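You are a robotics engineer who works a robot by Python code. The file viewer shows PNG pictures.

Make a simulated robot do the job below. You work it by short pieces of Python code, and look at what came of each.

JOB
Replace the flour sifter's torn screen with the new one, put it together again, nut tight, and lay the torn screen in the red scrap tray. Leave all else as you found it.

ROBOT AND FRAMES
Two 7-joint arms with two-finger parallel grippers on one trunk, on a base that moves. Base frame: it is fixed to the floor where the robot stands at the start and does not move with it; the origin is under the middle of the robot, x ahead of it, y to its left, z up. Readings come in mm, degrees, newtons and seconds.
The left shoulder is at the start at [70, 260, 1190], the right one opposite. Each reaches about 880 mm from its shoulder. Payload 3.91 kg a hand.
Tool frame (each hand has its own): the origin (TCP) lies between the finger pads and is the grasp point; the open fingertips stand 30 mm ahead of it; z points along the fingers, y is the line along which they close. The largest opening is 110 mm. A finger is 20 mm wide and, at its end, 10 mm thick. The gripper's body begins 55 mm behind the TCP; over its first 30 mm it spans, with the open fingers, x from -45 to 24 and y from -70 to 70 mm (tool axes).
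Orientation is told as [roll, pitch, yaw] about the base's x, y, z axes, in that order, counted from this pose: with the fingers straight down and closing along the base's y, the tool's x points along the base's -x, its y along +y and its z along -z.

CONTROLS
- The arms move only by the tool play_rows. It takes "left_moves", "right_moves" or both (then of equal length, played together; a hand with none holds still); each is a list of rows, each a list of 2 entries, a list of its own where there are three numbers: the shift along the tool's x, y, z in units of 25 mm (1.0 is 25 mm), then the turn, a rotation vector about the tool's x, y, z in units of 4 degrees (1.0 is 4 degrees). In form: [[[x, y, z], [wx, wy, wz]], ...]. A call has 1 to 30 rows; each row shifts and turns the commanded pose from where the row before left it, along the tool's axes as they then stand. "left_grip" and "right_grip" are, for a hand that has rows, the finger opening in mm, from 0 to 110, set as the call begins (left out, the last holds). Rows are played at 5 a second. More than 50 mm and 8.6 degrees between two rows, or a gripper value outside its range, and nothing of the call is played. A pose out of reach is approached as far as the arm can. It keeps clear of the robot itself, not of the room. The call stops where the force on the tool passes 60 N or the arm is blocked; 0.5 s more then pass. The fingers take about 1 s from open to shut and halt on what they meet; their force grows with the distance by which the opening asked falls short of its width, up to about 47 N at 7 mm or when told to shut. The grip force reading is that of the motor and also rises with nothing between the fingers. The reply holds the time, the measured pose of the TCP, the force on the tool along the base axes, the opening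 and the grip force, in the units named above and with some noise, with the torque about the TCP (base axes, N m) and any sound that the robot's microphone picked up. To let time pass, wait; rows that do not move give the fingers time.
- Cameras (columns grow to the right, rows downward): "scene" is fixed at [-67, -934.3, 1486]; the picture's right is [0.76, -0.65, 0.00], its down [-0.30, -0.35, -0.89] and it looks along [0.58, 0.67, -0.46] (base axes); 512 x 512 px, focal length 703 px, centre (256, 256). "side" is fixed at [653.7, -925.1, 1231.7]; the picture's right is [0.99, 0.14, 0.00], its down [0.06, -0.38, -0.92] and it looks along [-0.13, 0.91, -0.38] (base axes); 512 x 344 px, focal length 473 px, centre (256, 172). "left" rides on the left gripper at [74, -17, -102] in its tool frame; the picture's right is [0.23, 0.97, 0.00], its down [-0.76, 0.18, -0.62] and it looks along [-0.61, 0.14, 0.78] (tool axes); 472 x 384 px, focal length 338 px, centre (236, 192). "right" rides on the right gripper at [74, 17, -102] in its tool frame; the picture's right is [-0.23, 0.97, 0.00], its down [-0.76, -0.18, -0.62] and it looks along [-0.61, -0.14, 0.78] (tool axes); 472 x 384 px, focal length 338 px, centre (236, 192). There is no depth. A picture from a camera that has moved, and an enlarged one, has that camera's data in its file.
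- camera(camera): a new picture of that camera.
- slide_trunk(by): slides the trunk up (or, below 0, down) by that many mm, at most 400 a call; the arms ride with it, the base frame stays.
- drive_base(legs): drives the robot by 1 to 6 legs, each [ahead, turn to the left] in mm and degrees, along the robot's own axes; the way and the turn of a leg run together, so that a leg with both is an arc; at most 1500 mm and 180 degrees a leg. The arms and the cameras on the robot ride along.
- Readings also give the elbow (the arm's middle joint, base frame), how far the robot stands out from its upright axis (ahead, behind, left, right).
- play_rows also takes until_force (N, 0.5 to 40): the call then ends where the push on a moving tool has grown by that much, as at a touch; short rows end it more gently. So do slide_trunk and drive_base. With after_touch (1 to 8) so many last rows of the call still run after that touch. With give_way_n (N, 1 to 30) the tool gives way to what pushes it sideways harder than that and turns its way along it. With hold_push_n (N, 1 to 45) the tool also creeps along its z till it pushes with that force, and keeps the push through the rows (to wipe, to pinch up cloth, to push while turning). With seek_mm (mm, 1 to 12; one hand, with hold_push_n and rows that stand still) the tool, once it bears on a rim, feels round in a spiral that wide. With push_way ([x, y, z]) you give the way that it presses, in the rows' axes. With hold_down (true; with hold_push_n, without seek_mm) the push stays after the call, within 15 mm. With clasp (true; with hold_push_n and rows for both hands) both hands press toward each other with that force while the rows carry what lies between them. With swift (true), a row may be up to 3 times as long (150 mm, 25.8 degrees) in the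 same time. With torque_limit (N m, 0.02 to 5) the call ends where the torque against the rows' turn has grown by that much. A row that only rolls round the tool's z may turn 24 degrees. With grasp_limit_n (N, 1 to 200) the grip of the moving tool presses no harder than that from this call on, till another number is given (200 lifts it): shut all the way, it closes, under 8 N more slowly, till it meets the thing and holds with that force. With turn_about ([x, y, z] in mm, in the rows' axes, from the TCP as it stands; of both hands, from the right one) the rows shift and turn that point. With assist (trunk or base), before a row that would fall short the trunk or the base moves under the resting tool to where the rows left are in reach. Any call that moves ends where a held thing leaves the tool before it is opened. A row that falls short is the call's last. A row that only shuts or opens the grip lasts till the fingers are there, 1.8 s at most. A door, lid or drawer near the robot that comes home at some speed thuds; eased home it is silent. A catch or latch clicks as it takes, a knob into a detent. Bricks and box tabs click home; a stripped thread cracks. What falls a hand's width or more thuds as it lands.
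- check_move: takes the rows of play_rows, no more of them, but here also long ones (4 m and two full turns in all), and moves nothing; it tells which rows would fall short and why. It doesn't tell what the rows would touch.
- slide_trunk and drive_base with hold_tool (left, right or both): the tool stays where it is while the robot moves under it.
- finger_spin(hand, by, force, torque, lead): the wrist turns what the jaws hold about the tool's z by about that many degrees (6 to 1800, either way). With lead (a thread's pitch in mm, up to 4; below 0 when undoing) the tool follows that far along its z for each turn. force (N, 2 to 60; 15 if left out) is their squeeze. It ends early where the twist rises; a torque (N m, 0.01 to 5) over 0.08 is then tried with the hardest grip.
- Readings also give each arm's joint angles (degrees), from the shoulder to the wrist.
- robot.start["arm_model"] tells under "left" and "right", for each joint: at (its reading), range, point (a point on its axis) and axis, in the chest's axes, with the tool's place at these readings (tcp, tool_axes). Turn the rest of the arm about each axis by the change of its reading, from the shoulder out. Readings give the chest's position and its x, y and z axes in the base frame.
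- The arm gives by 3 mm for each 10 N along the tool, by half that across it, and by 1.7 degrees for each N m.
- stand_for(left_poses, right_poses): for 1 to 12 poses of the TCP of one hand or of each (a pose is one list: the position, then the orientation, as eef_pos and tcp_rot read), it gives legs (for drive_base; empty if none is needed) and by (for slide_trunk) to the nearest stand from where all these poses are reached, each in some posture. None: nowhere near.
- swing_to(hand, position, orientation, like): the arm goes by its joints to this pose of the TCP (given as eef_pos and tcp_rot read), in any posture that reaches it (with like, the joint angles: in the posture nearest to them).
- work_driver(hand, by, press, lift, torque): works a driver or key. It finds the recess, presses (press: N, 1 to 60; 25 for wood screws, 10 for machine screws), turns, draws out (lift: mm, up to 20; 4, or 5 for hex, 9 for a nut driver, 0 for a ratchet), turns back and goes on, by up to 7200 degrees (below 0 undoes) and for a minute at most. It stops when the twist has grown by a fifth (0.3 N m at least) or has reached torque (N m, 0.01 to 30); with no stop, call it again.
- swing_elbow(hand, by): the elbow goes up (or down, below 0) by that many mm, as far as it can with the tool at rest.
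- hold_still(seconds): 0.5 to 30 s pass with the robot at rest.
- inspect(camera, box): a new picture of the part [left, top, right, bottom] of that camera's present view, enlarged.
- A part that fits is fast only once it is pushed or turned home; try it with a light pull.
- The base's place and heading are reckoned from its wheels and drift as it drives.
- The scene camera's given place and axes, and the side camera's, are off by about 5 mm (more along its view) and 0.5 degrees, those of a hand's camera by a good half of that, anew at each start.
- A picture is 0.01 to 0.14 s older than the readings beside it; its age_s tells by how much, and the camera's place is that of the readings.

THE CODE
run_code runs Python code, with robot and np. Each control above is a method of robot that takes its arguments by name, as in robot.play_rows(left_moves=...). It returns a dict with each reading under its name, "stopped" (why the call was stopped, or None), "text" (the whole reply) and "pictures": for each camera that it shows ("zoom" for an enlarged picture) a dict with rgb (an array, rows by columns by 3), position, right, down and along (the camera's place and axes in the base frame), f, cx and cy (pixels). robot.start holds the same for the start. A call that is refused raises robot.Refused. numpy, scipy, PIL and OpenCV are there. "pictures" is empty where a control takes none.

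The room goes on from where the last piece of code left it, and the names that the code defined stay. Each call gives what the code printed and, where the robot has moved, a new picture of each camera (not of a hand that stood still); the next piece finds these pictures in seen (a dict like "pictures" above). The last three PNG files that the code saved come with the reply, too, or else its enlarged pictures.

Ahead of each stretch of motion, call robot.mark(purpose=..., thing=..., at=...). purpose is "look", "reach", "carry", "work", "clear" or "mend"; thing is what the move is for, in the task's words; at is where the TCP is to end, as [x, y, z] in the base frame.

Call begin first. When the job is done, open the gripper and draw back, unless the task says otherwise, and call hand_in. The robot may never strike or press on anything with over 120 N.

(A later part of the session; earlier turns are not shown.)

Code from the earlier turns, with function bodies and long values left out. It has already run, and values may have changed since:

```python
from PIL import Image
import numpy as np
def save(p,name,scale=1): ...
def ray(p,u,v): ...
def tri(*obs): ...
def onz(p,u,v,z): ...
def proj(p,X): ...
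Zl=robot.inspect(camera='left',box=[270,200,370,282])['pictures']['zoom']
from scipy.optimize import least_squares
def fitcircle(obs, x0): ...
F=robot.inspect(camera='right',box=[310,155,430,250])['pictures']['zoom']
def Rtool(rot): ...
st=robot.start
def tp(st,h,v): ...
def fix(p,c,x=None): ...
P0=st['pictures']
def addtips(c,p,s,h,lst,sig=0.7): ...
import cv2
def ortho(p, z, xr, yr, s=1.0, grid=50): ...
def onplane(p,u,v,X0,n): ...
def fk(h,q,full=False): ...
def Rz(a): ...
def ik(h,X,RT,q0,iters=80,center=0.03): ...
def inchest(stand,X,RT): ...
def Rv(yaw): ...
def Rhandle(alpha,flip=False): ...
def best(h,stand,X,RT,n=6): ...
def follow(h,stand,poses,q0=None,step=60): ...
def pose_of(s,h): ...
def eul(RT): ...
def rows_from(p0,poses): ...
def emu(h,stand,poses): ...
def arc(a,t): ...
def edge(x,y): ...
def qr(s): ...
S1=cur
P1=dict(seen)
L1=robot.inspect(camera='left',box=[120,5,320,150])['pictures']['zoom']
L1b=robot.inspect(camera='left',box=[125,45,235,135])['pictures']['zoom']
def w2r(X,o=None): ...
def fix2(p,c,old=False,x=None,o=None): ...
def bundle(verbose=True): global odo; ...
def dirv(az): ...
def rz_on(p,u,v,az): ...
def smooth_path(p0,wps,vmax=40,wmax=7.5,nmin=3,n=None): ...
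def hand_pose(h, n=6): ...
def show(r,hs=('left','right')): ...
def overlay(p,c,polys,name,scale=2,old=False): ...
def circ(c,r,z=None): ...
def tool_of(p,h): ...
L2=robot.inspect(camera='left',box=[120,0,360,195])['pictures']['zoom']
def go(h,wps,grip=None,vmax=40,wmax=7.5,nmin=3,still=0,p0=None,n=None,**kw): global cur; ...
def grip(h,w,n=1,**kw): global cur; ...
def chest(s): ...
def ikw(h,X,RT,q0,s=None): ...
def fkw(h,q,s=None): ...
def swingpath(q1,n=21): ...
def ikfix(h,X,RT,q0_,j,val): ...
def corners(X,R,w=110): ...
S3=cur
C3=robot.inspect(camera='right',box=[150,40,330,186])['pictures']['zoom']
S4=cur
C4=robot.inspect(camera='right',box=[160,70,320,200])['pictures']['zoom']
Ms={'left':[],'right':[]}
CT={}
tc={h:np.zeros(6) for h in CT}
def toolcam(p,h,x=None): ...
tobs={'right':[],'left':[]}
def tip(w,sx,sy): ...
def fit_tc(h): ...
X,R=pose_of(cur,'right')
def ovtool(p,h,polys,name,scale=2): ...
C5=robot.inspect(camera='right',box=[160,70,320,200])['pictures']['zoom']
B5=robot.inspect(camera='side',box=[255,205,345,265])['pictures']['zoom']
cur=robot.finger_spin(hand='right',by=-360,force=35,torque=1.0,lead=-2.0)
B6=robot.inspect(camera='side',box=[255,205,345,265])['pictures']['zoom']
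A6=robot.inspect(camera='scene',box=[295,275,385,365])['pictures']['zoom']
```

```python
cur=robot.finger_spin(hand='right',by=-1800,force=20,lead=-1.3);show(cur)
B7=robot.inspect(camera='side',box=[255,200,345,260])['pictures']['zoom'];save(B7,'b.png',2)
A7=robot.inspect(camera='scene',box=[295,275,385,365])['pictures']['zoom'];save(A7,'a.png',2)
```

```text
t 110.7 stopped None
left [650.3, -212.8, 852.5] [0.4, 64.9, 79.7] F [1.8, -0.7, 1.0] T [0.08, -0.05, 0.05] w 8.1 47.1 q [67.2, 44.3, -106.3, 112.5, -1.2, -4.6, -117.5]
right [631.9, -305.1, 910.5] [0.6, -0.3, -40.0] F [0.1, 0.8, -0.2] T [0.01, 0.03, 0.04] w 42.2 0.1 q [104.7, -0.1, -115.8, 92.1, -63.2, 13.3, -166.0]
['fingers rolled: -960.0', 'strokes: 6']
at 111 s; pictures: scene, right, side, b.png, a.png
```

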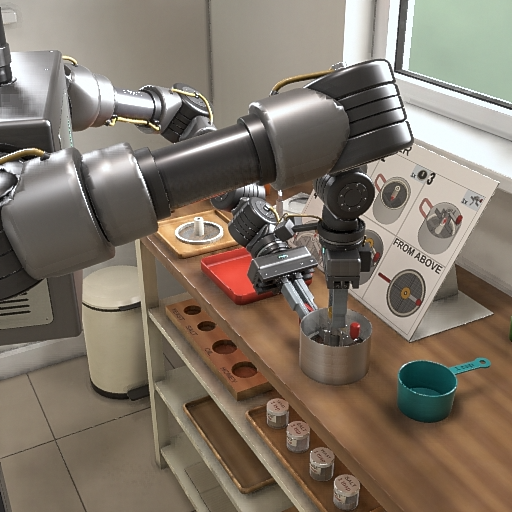

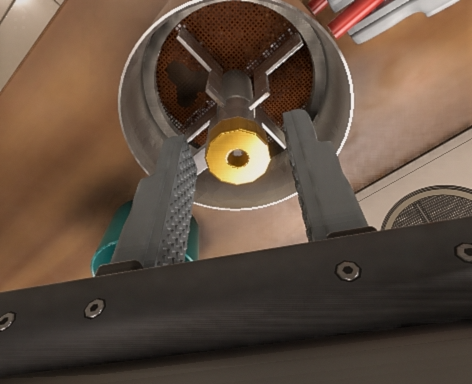

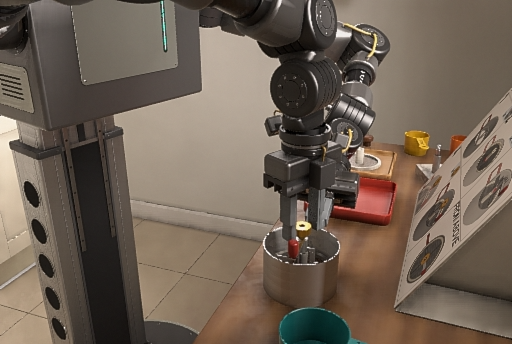

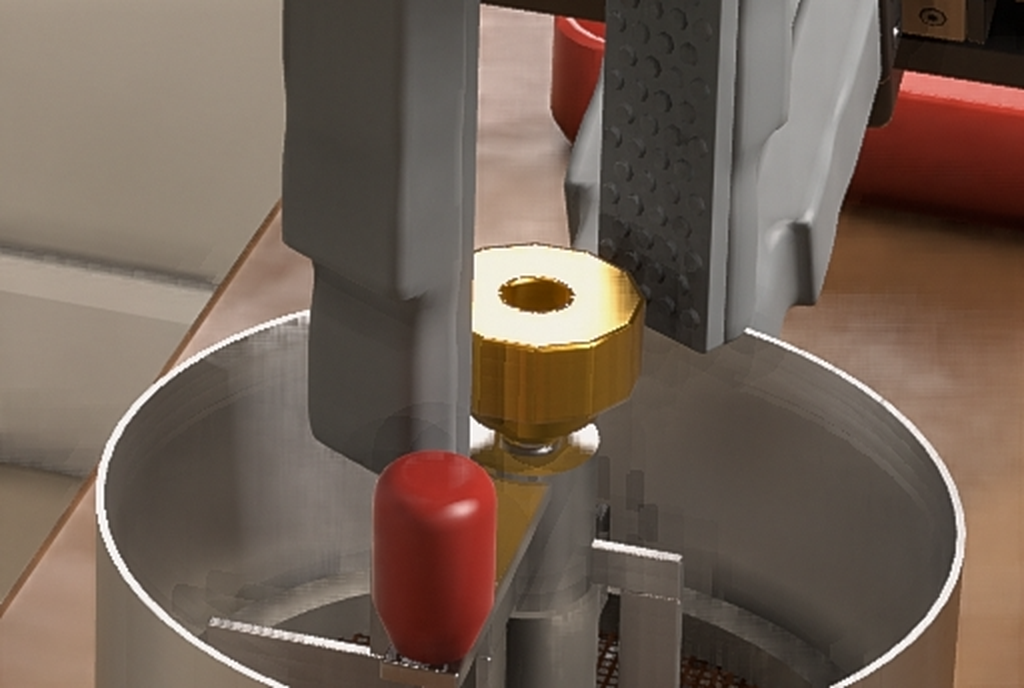

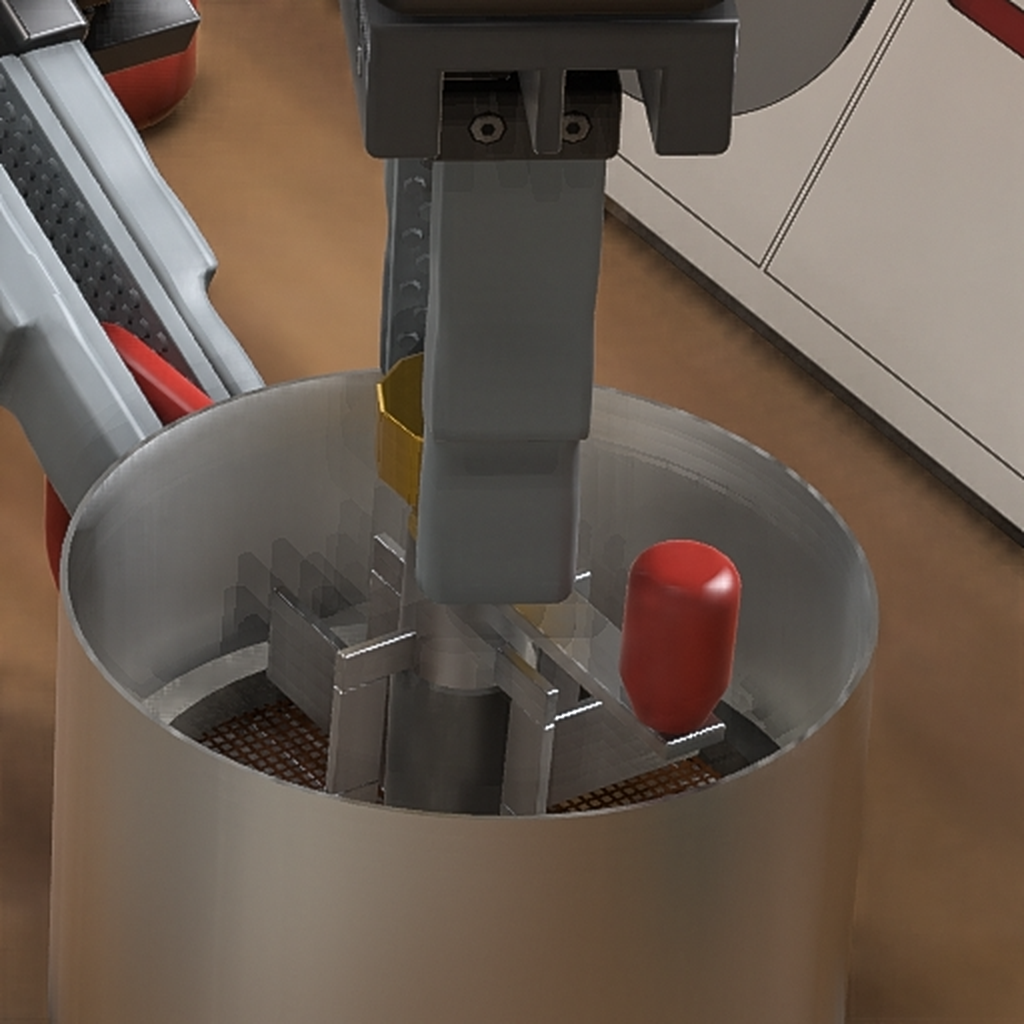

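```python
print(cur['text']);print([k for k in cur.keys()])
C7=robot.inspect(camera='right',box=[160,70,320,200])['pictures']['zoom']
ovtool(C7,'right',[circ([0,0,18.3],13.6),[[0,0,18.3]]],'c.png')
```

```text
time_s: 110.7
left_eef_pos: [650.3, -212.8, 852.5]
left_tcp_rot: [0.4, 64.9, 79.7]
left_ft_force: [1.8, -0.7, 1.0]
left_mean force: [1.1, -0.94, 1.64]
left_torque: [0.08, -0.05, 0.05]
left_grip_width: 8.1
left_grasp_force: 47.1
left_joint angles: [67.2, 44.3, -106.3, 112.5, -1.2, -4.6, -117.5]
left_elbow: [728.1, 237.1, 1063.4]
right_eef_pos: [631.9, -305.1, 910.5]
right_tcp_rot: [0.6, -0.3, -40.0]
right_ft_force: [0.1, 0.8, -0.2]
right_mean force: [0.0, -0.22, 0.15]
right_torque: [0.01, 0.03, 0.04]
right_grip_width: 42.2
right_grasp_force: 0.1
right_joint angles: [104.7, -0.1, -115.8, 92.1, -63.2, 13.3, -166.0]
right_elbow: [471.0, -462.1, 1269.4]
trunk travel left (down, up): [-695.0, 245.0]
robot x, y, heading: [192.6, -50.4, -28.0]
stands out: [553.0, 284.0, 576.0, 327.0]
chest position: [195.1, -50.6, 1185.9]
chest axes: [[0.8818, -0.4716, -0.0002], [0.4716, 0.8818, 0.0], [0.0002, -0.0001, 1.0]]
fingers rolled: -960.0
strokes: 6
['stopped', 'text', 'time_s', 'left_eef_pos', 'left_tcp_rot', 'left_ft_force', 'left_mean force', 'left_torque', 'left_grip_width', 'left_grasp_force', 'left_joint angles', 'left_elbow', 'right_eef_pos', 'right_tcp_rot', 'right_ft_force', 'right_mean force', 'right_torque', 'right_grip_width', 'right_grasp_force', 'right_joint angles', 'right_elbow', 'trunk travel left (down, up)', 'robot x, y, heading', 'stands out', 'chest position', 'chest axes', 'fingers rolled', 'strokes', 'pictures']
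at 111 s; pictures: c.png
```

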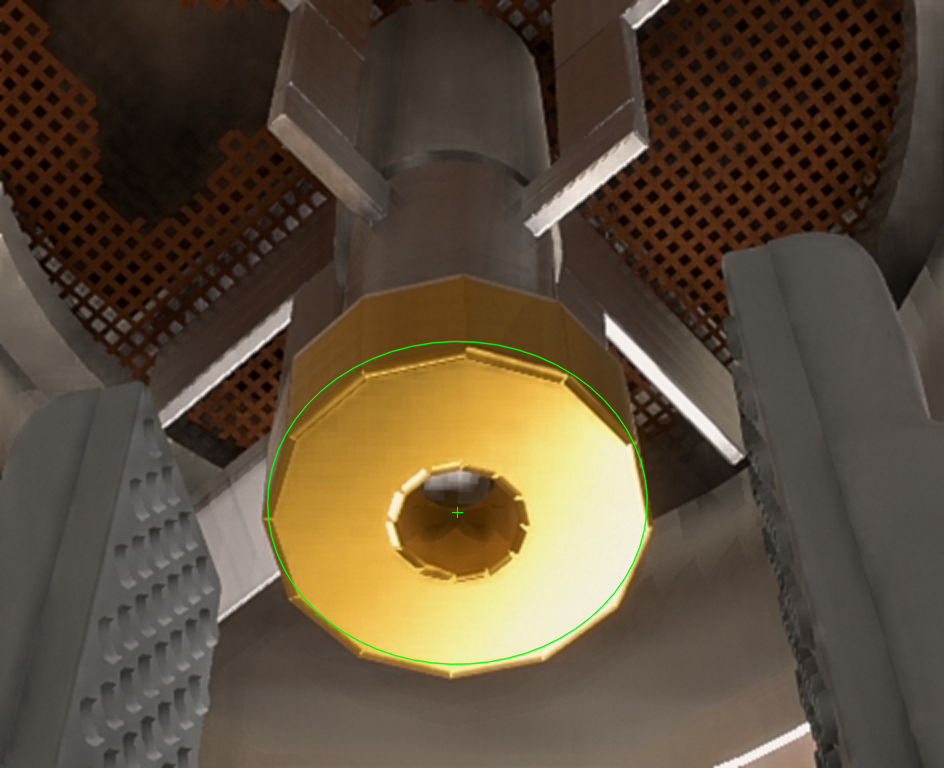

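```python
cur=robot.finger_spin(hand='right',by=-1800,force=20,lead=-1.25);show(cur)
B8=robot.inspect(camera='side',box=[255,200,345,260])['pictures']['zoom'];save(B8,'b.png',2)
C8=robot.inspect(camera='right',box=[160,70,320,200])['pictures']['zoom']
ovtool(C8,'right',[circ([0,0,18.3],13.6),[[0,0,18.3]]],'c.png')
```

```text
t 127.2 stopped it has come off its thread and is still held
left [650.0, -212.8, 852.5] [0.7, 64.8, 79.7] F [1.2, 0.6, 0.6] T [0.14, -0.03, 0.03] w 8.1 46.8 q [67.3, 44.3, -106.3, 112.5, -1.3, -4.6, -117.5]
right [632.1, -305.8, 914.1] [0.8, -0.2, -49.7] F [0.1, 0.1, -0.4] T [-0.03, 0.05, 0.01] w 27.1 17.2 q [103.7, 0.8, -112.9, 91.9, -66.2, 12.5, -157.3]
['fingers rolled: -170.0', 'strokes: 2', 'stopped: it has come off its thread and is still held']
at 127 s; pictures: scene, right, side, b.png, c.png
```

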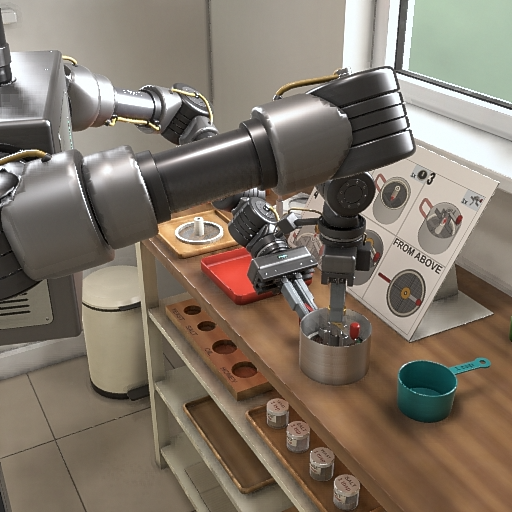

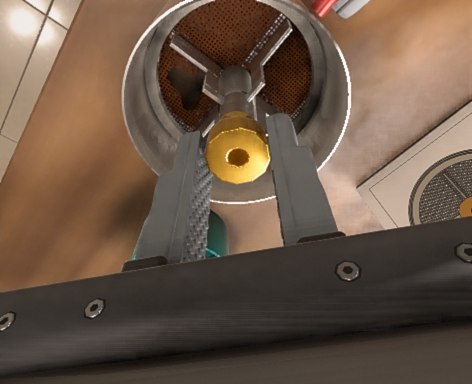

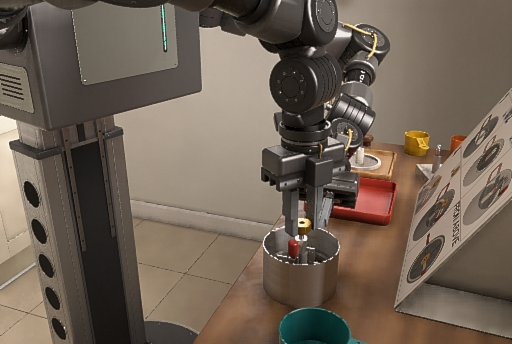

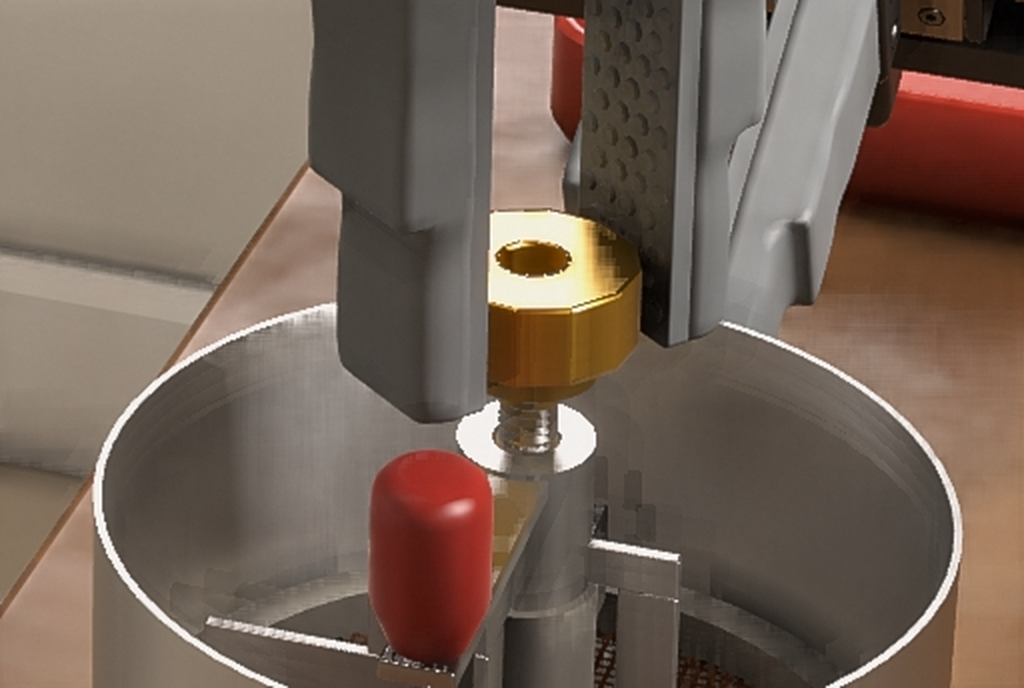

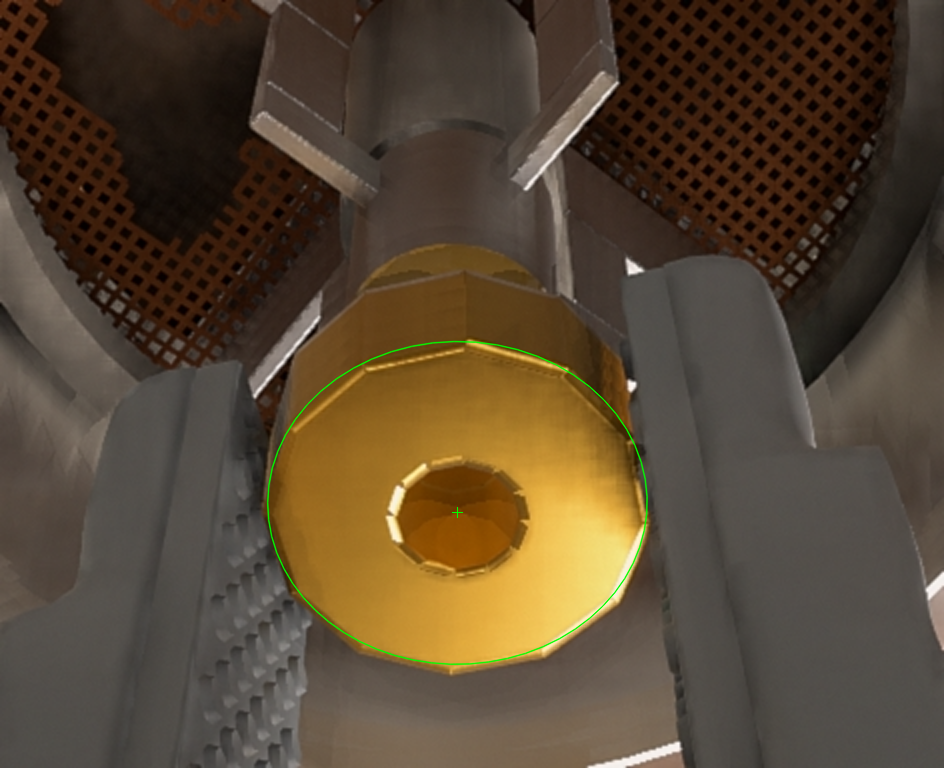

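```python
X,R=pose_of(cur,'right');Xpost_r=X.copy()
Rn=Rv(-50);NS=np.array([566.,-415,0])
robot.mark(purpose='carry',thing='nut',at=[566,-415,823])
wps=[(X+[0,0,18],R),(X+[-8,-6,32],Rn),([575,-385,935],Rn),(NS+[0,0,890],Rn),(NS+[0,0,830],Rn)]
rows,ps=smooth_path((X,R),wps,vmax=22)
print(len(rows),robot.check_move(right_moves=rows)['text'])
for p in ps: print(p[0],np.hypot(*(p[0][:2]-X[:2])).round(1))
```

```text
13 every row is in reach
[ 632.1  -305.8   918.94] 0.0
[ 632.1  -305.8   932.13] 0.0
[ 621.32 -314.49  946.05] 13.9
[ 607.57 -330.92  944.89] 35.1
[ 592.93 -352.    942.28] 60.6
[ 580.59 -372.94  938.4 ] 84.6
[ 573.39 -389.55  932.63] 102.3
[ 568.51 -405.59  915.38] 118.3
[ 566.04 -414.83  892.86] 127.5
[ 566.   -415.    871.85] 127.6
[ 566.   -415.    849.23] 127.6
[ 566.  -415.   834.9] 127.6
[ 566. -415.  830.] 127.6
at 127 s; pictures: scene, side
```

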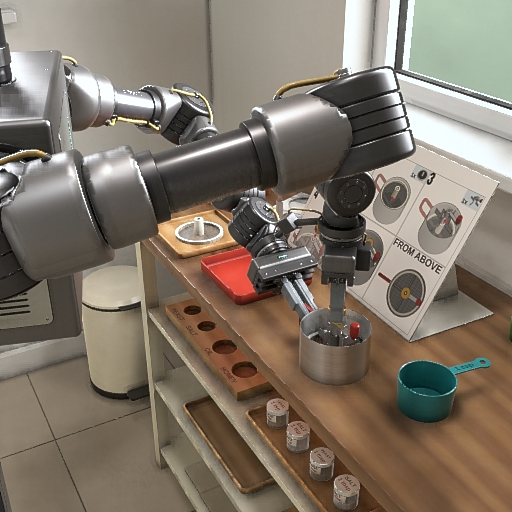

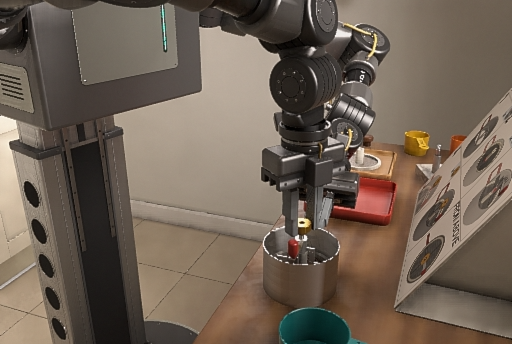

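```python
wps=[(X+[0,0,28],R),(X+[-10,-8,38],Rn),([575,-385,938],Rn),(NS+[0,0,890],Rn),(NS+[0,0,830],Rn)]
go('right',wps,vmax=20)
def down(h,d,step=1.5,f=3,**kw):
    global cur
    X,R=pose_of(cur,h);n=int(np.ceil(d/step));v=list(map(float,R.T@np.array([0,0,-d/n])/25))
    cur=robot.play_rows(**{h+'_moves':[[v,[0,0,0]]]*n},until_force=f,**kw);show(cur,[h]);return cur
if cur['stopped'] is None: down('right',13,1.5,2.5)
A9=robot.inspect(camera='scene',box=[300,335,385,420])['pictures']['zoom'];save(A9,'a.png',1.5)
B9=robot.inspect(camera='side',box=[255,200,345,260])['pictures']['zoom'];save(B9,'b.png',2)
```

```text
t 129.2 stopped stopped in row 8 (right hand): the held thing left the tool; the commanded pose is now the measured one
right [589.0, -356.9, 948.3] [-0.1, 0.0, -50.1] F [-0.1, 0.6, -0.5] T [-0.02, 0.02, 0.01] w 0.1 34.7 q [107.7, 10.9, -111.5, 103.3, -68.6, 12.9, -156.5]
["right joints allow a turn about the tool's z of: [330.0, -20.0]", 'stopped in row 8 (right hand): the held thing left the tool; the commanded pose is now the measured one']
at 129 s; pictures: scene, right, side, a.png, b.png
```

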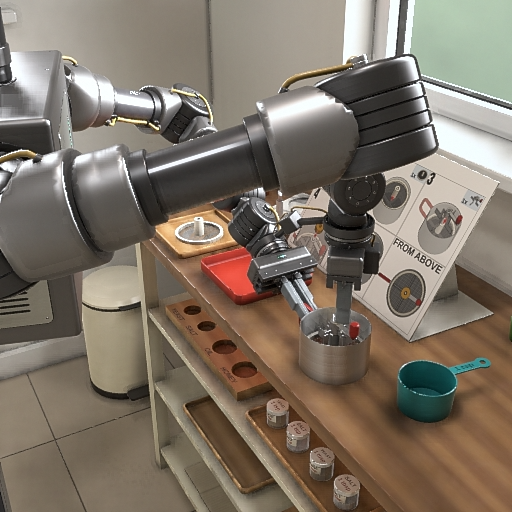

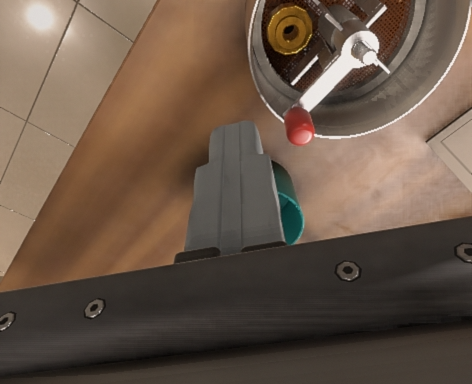

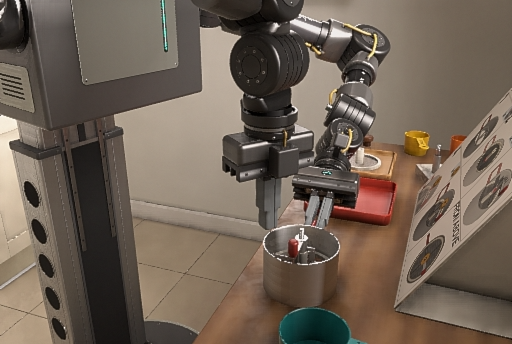

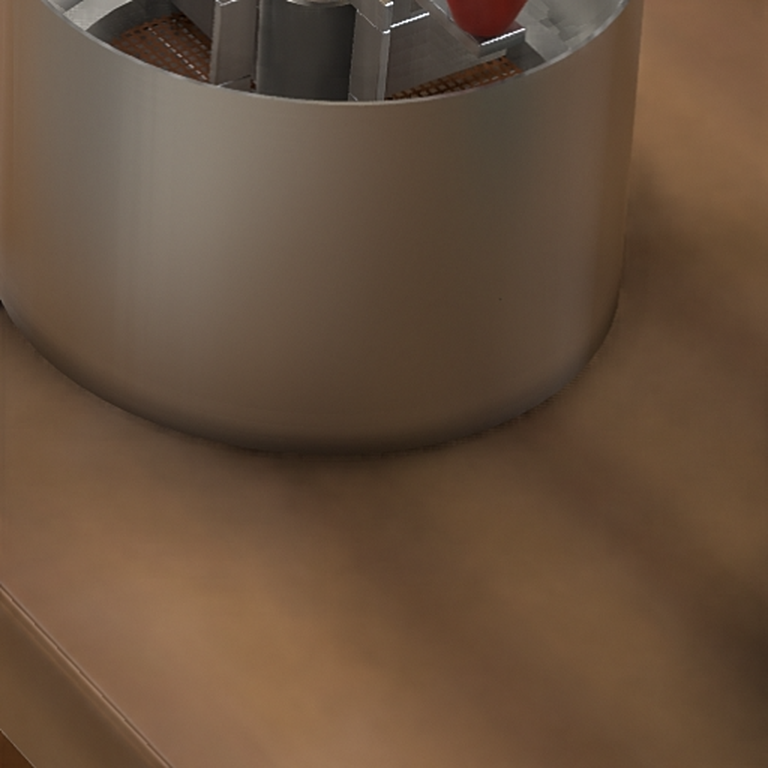

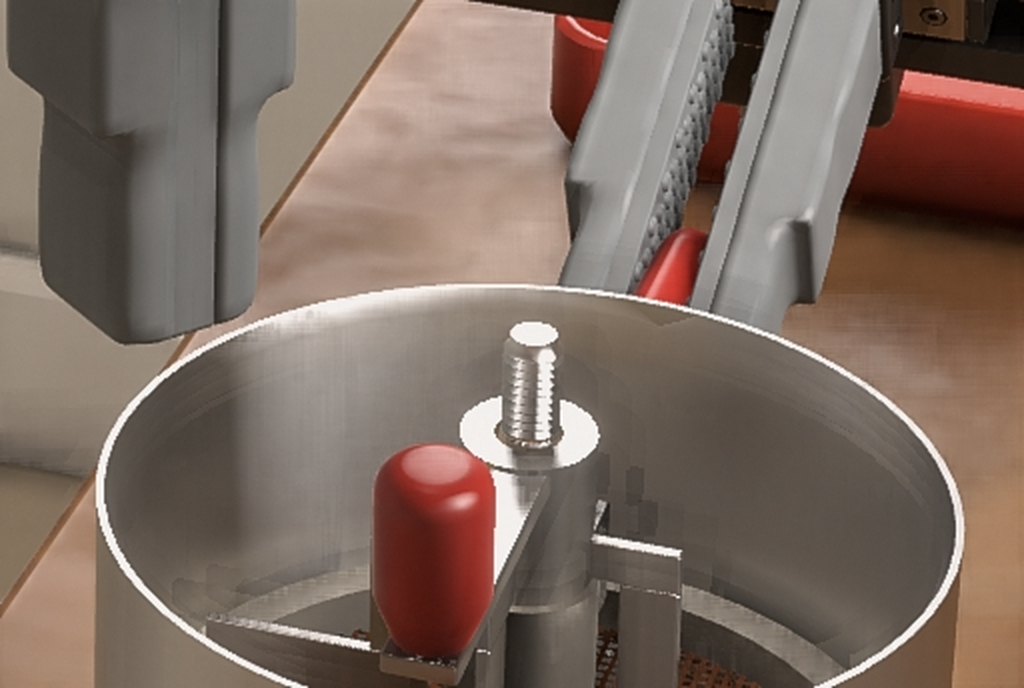

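```python
S9=cur
C9=robot.inspect(camera='right',box=[245,0,345,82])['pictures']['zoom'];save(C9,'c.png',2)
C9b=robot.inspect(camera='right',box=[240,0,472,160])['pictures']['zoom'];save(C9b,'c2.png',2)
L9=robot.inspect(camera='left',box=[190,0,380,140])['pictures']['zoom'];save(L9,'l.png',2)
print(cur['text'])
```

```text
time_s: 129.2
left_eef_pos: [650.7, -211.9, 852.9]
left_tcp_rot: [0.5, 64.9, 79.6]
left_ft_force: [0.4, -0.9, 1.6]
left_torque: [0.21, -0.02, 0.0]
left_grip_width: 8.1
left_grasp_force: 46.8
left_joint angles: [67.3, 44.2, -106.3, 112.5, -1.4, -4.6, -117.5]
left_elbow: [729.0, 234.2, 1064.8]
right_eef_pos: [589.0, -356.9, 948.3]
right_tcp_rot: [-0.1, 0.0, -50.1]
right_ft_force: [-0.1, 0.6, -0.5]
right_torque: [-0.02, 0.02, 0.01]
right_grip_width: 0.1
right_grasp_force: 34.7
right_joint angles: [107.7, 10.9, -111.5, 103.3, -68.6, 12.9, -156.5]
right_elbow: [433.9, -523.4, 1287.2]
right joints allow a turn about the tool's z of: [330.0, -20.0]
trunk travel left (down, up): [-695.0, 245.0]
robot x, y, heading: [192.5, -50.4, -28.0]
stands out: [541.0, 284.0, 577.0, 366.0]
chest position: [196.0, -50.2, 1185.1]
chest axes: [[0.8818, -0.4715, 0.0], [0.4715, 0.8818, -0.0013], [0.0006, 0.0012, 1.0]]
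stopped in row 8 (right hand): the held thing left the tool; the commanded pose is now the measured one
at 129 s; pictures: c.png, c2.png, l.png
```

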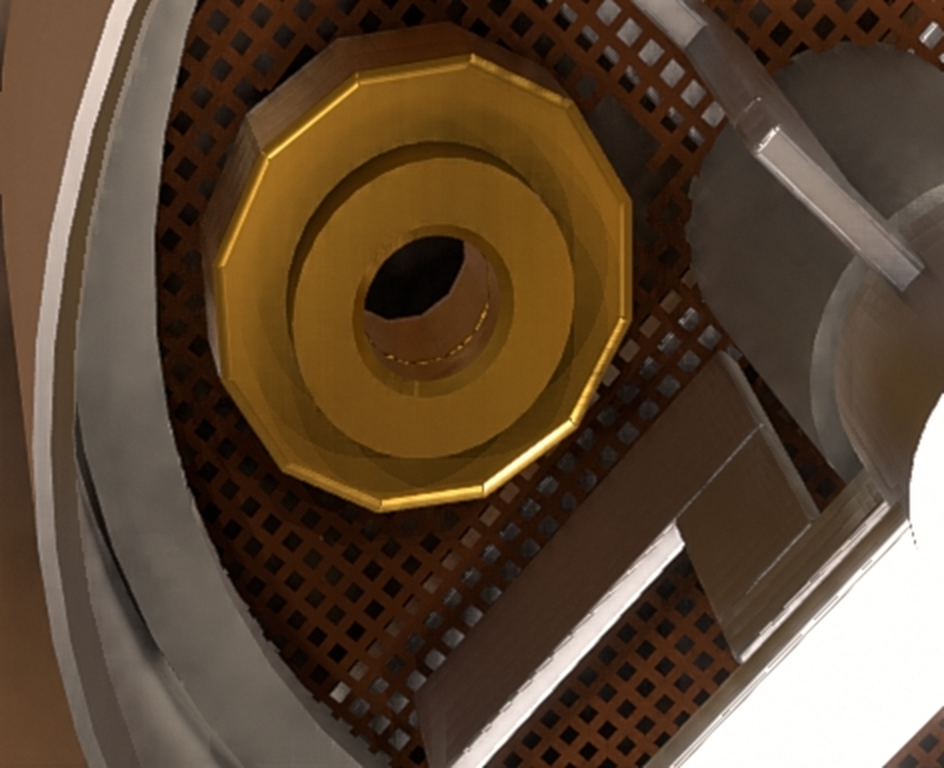

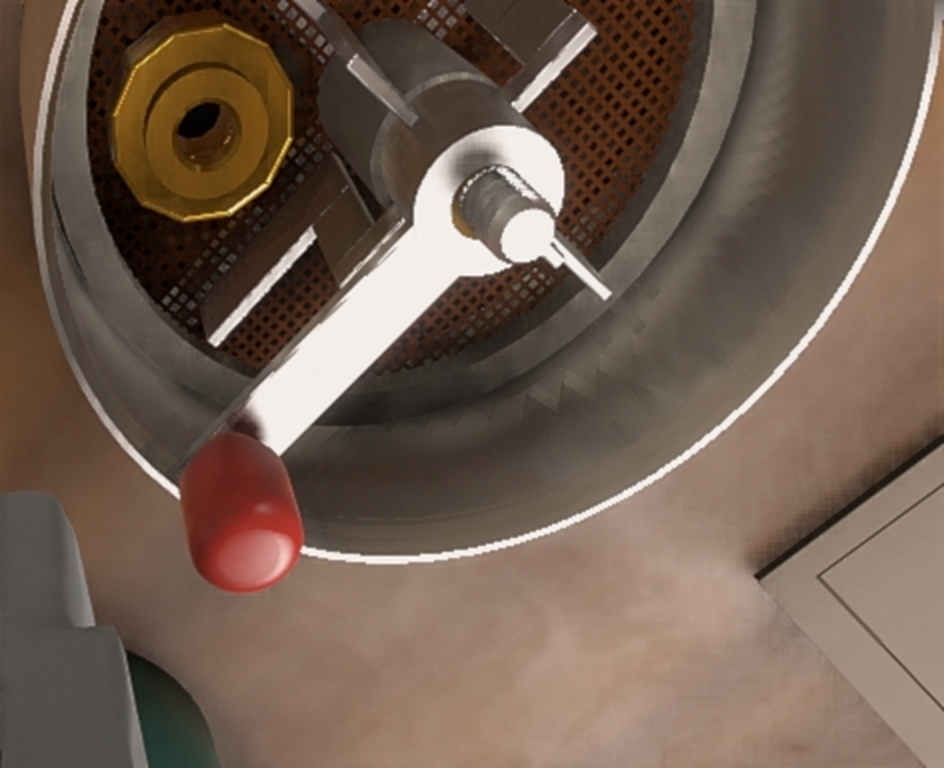

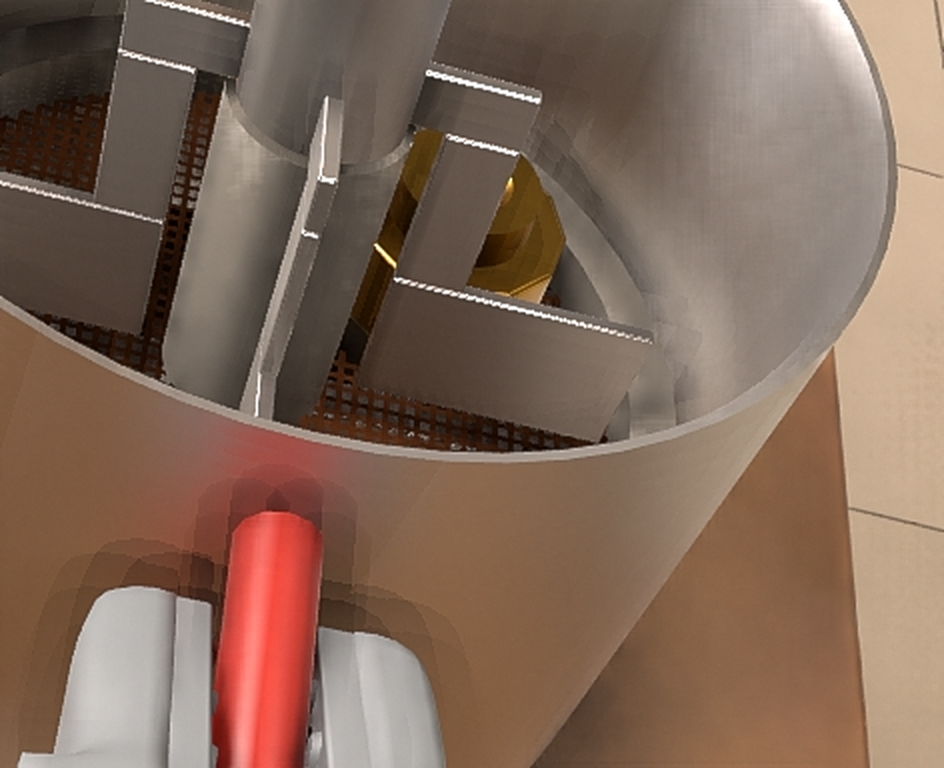

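```python
A9=robot.inspect(camera='scene',box=[295,275,385,365])['pictures']['zoom'];save(A9,'a.png',2)
def handcam(p,h,s=None):
    X,R=pose_of(s or cur,h);q=toolcam(p,h);q['position']=X+R@q['position']
    for k in('right','down','along'):q[k]=R@q[k]
    return q
c9=handcam(C9b,'right');b9=fix2(B9,'side')
print('post tip',tri((c9,527/2,236/2),(b9,533/2,333/2)),onz(c9,527/2,236/2,886),onz(b9,533/2,333/2,887))
print('hub top',tri((c9,489/2,201/2),(b9,529/2,433/2)),onz(c9,489/2,201/2,871))
print('knob',tri((c9,250/2,562/2),(b9,435/2,466/2)))
c9a=handcam(C9,'right')
for z in (815,820,825,830):
    a=[onz(c9a,u/2,v/2,z) for u,v in[(218,266),(629,319),(471,56),(380,510)]]
    b=[onz(c9a,u/2,v/2,z) for u,v in[(293,307),(574,307)]]
    print(z,np.linalg.norm(a[0]-a[1]),np.linalg.norm(a[2]-a[3]),np.mean(a,0),np.linalg.norm(b[0]-b[1]),np.mean(b,0))
```

```text
post tip (array([ 632.01, -304.31,  886.6 ]), [0.43695036719642383, 0.43695036719649244]) [ 632.76 -304.27  886.  ] [ 631.69 -305.44  887.  ]
hub top (array([ 631.96, -304.55,  871.87]), [0.4347575820168676, 0.43475758201704373]) [ 632.8  -304.52  871.  ]
knob (array([ 623.78, -351.81,  894.05]), [0.4232159427978559, 0.4232159427979614])
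815 28.971314896128334 29.264267614788885 [ 609.23 -321.12  815.  ] 19.49290569133488 [ 610.31 -321.62  815.  ]
820 28.359377550667055 28.646142469096816 [ 608.06 -320.42  820.  ] 19.08117301689996 [ 609.12 -320.91  820.  ]
825 27.747440205205887 28.028017323404733 [ 606.89 -319.73  825.  ] 18.66944034246494 [ 607.93 -320.21  825.  ]
830 27.13550285974459 27.40989217771256 [ 605.72 -319.03  830.  ] 18.25770766803002 [ 606.74 -319.5   830.  ]
at 129 s; pictures: a.png
```

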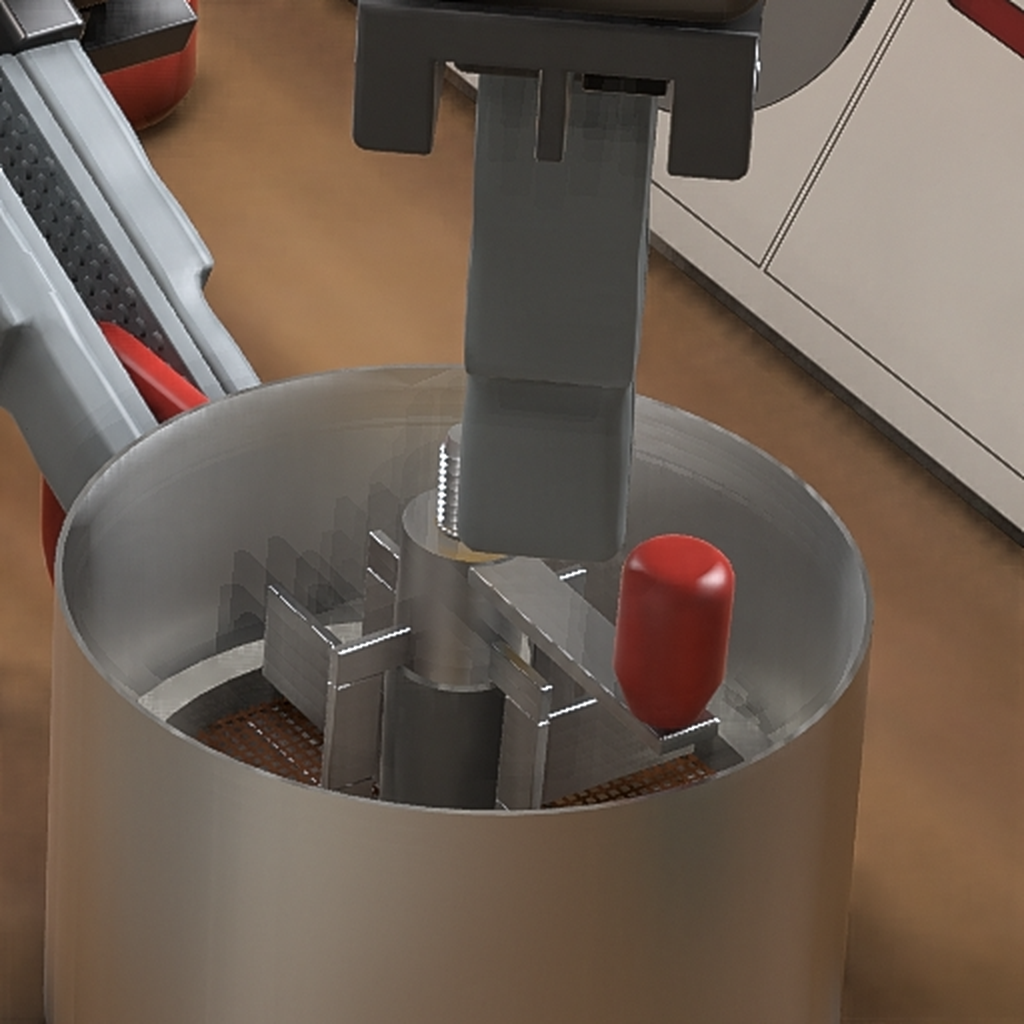

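```python
PR=np.array([632.3,-304.4,0]);Rag=Rv(-99.8)
robot.mark(purpose='reach',thing='agitator',at=[632.3,-304.4,888.5])
go('right',[(PR+[-6,-7,940],Rv(-95)),(PR+[0,0,922],Rag),(PR+[0,0,890],Rag)],grip=32,vmax=18,still=1)
S10=cur
C10=robot.inspect(camera='right',box=[160,70,320,200])['pictures']['zoom']
X,R=pose_of(cur,'right');zt=X[2]+0.7-872
ovtool(C10,'right',[circ([0,0,zt],9),[[0,0,zt]],[[0,0,zt-15]]],'c.png')
B10=robot.inspect(camera='side',box=[255,210,345,270])['pictures']['zoom'];save(B10,'b.png',2)
```

```text
t 131.8 stopped None
right [632.4, -305.3, 889.1] [0.2, 0.4, -99.7] F [1.1, -0.1, 1.0] T [-0.02, -0.01, -0.02] w 32.0 0.0 q [99.5, 0.6, -111.5, 89.7, -68.3, 9.5, -109.2]
["right joints allow a turn about the tool's z of: [280.0, -70.0]"]
at 132 s; pictures: scene, right, side, c.png, b.png
```

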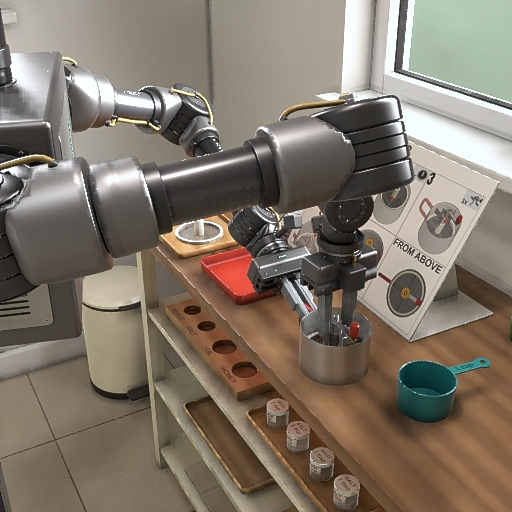

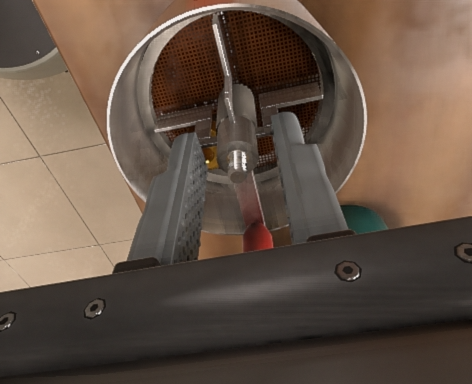

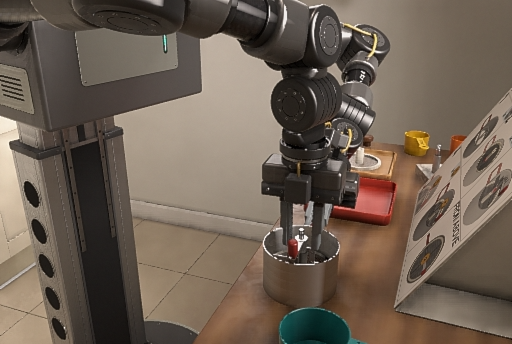

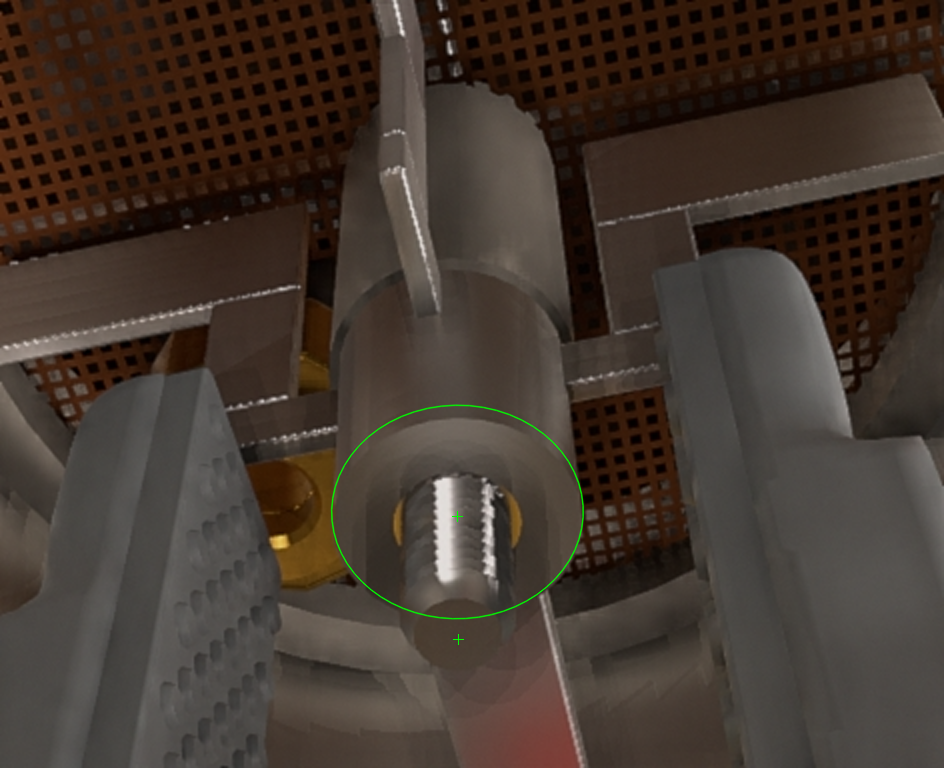

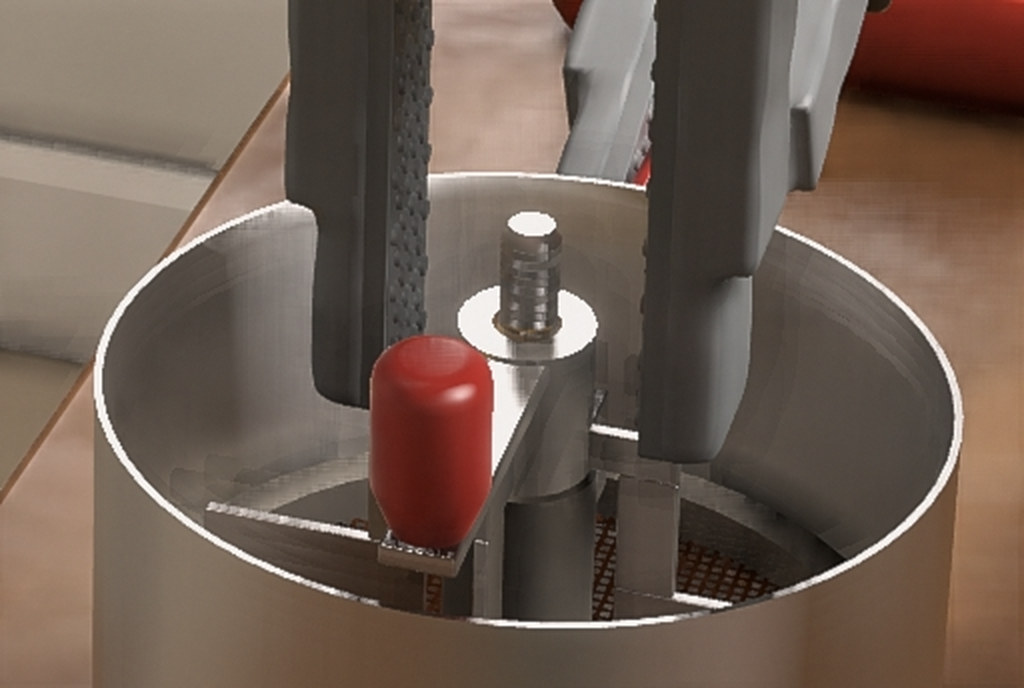

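```python
grip('right',0,grasp_limit_n=32)
Xag,Rag_m=pose_of(cur,'right')
C11=robot.inspect(camera='right',box=[160,70,320,200])['pictures']['zoom']
robot.mark(purpose='carry',thing='agitator',at=[560,-540,980])
def vert(h,d,step=4,**kw):
    global cur
    X,R=pose_of(cur,h);n=int(np.ceil(abs(d)/step));v=list(map(float,R.T@np.array([0,0,d/n])/25))
    cur=robot.play_rows(**{h+'_moves':[[v,[0,0,0]]]*n},**kw);show(cur,[h]);return cur
if 15<cur['right_grip_width']<20:
    vert('right',46,4,until_force=8,right_grip=0)
C12=robot.inspect(camera='right',box=[160,70,320,200])['pictures']['zoom']
Image.fromarray(np.hstack([C11['rgb'],C12['rgb']]).astype(np.uint8)).resize((1416,576),Image.LANCZOS).save('c.png')
B12=robot.inspect(camera='side',box=[240,180,360,290])['pictures']['zoom'];save(B12,'b.png',2)
```

```text
t 133.1 stopped None
right [632.8, -305.4, 890.5] [0.1, 0.3, -99.7] F [-0.7, 0.0, 0.8] T [-0.02, 0.02, 0.02] w 16.7 28.0 q [99.5, 0.6, -111.6, 89.7, -68.3, 9.6, -109.3]
["right joints allow a turn about the tool's z of: [280.0, -70.0]"]
t 136.0 stopped None
right [633.4, -303.8, 935.5] [0.2, 0.4, -99.7] F [-0.2, 0.4, -0.9] T [0.0, -0.01, 0.01] w 16.7 28.0 q [104.1, 1.4, -108.7, 91.4, -71.0, 13.6, -108.4]
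["right joints allow a turn about the tool's z of: [280.0, -70.0]"]
at 136 s; pictures: scene, right, side, c.png, b.png
```

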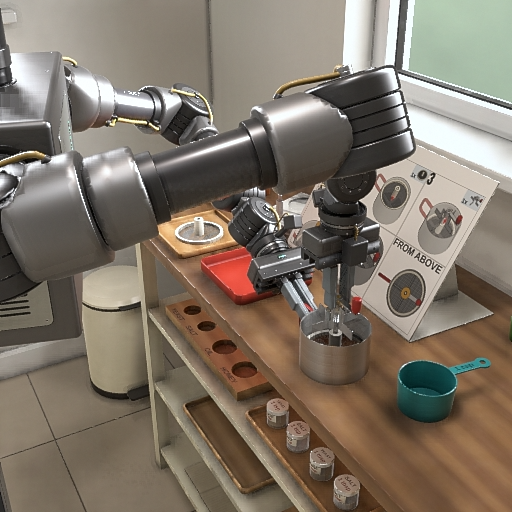

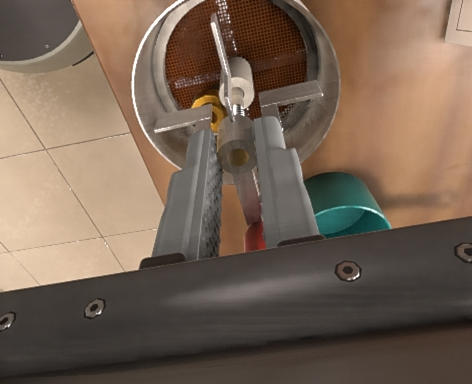

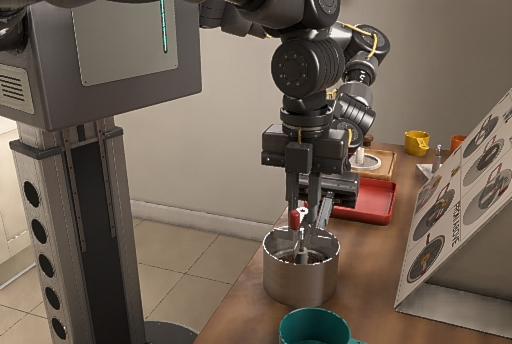

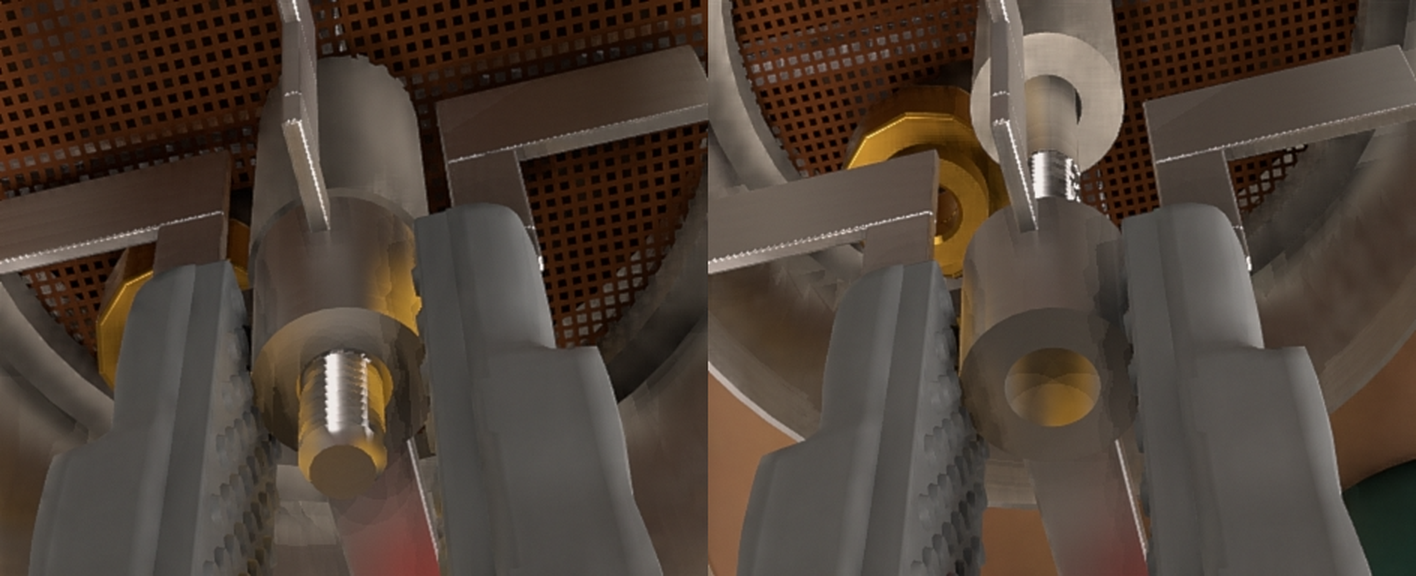

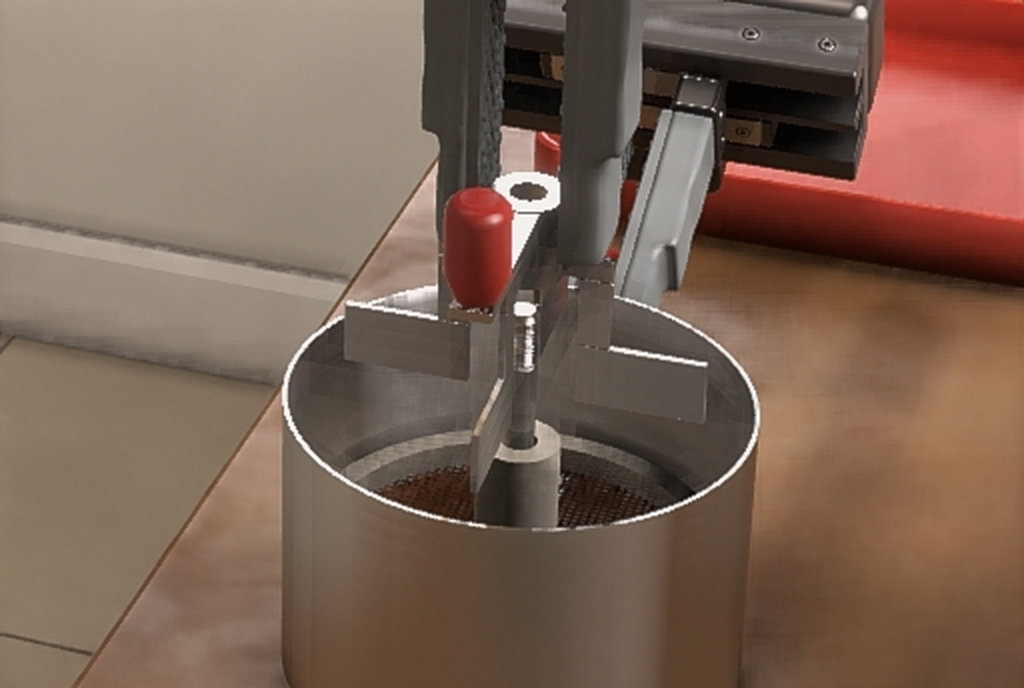

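```python
S12=cur
X,R=pose_of(cur,'right')
wps=[(X+[0,0,42],R),(X+[-10,-30,50],R),([560,-535,985],R)]
rows,ps=smooth_path((X,R),wps,vmax=30)
t=robot.check_move(right_moves=rows)['text'];print(t)
if t.startswith('every'): go('right',wps,vmax=30,grip=0)
B13=robot.inspect(camera='side',box=[255,210,345,270])['pictures']['zoom'];save(B13,'b.png',2)
A13=robot.inspect(camera='scene',box=[295,290,385,380])['pictures']['zoom'];save(A13,'a.png',2)
```

```text
every row is in reach
t 138.9 stopped None
right [557.0, -535.8, 984.7] [0.2, 0.4, -99.7] F [-0.5, 0.4, -0.9] T [0.0, 0.02, 0.0] w 16.7 27.6 q [113.6, 30.0, -119.1, 98.0, -70.2, 17.8, -132.5]
["right joints allow a turn about the tool's z of: [300.0, -40.0]"]
at 139 s; pictures: scene, right, side, b.png, a.png
```

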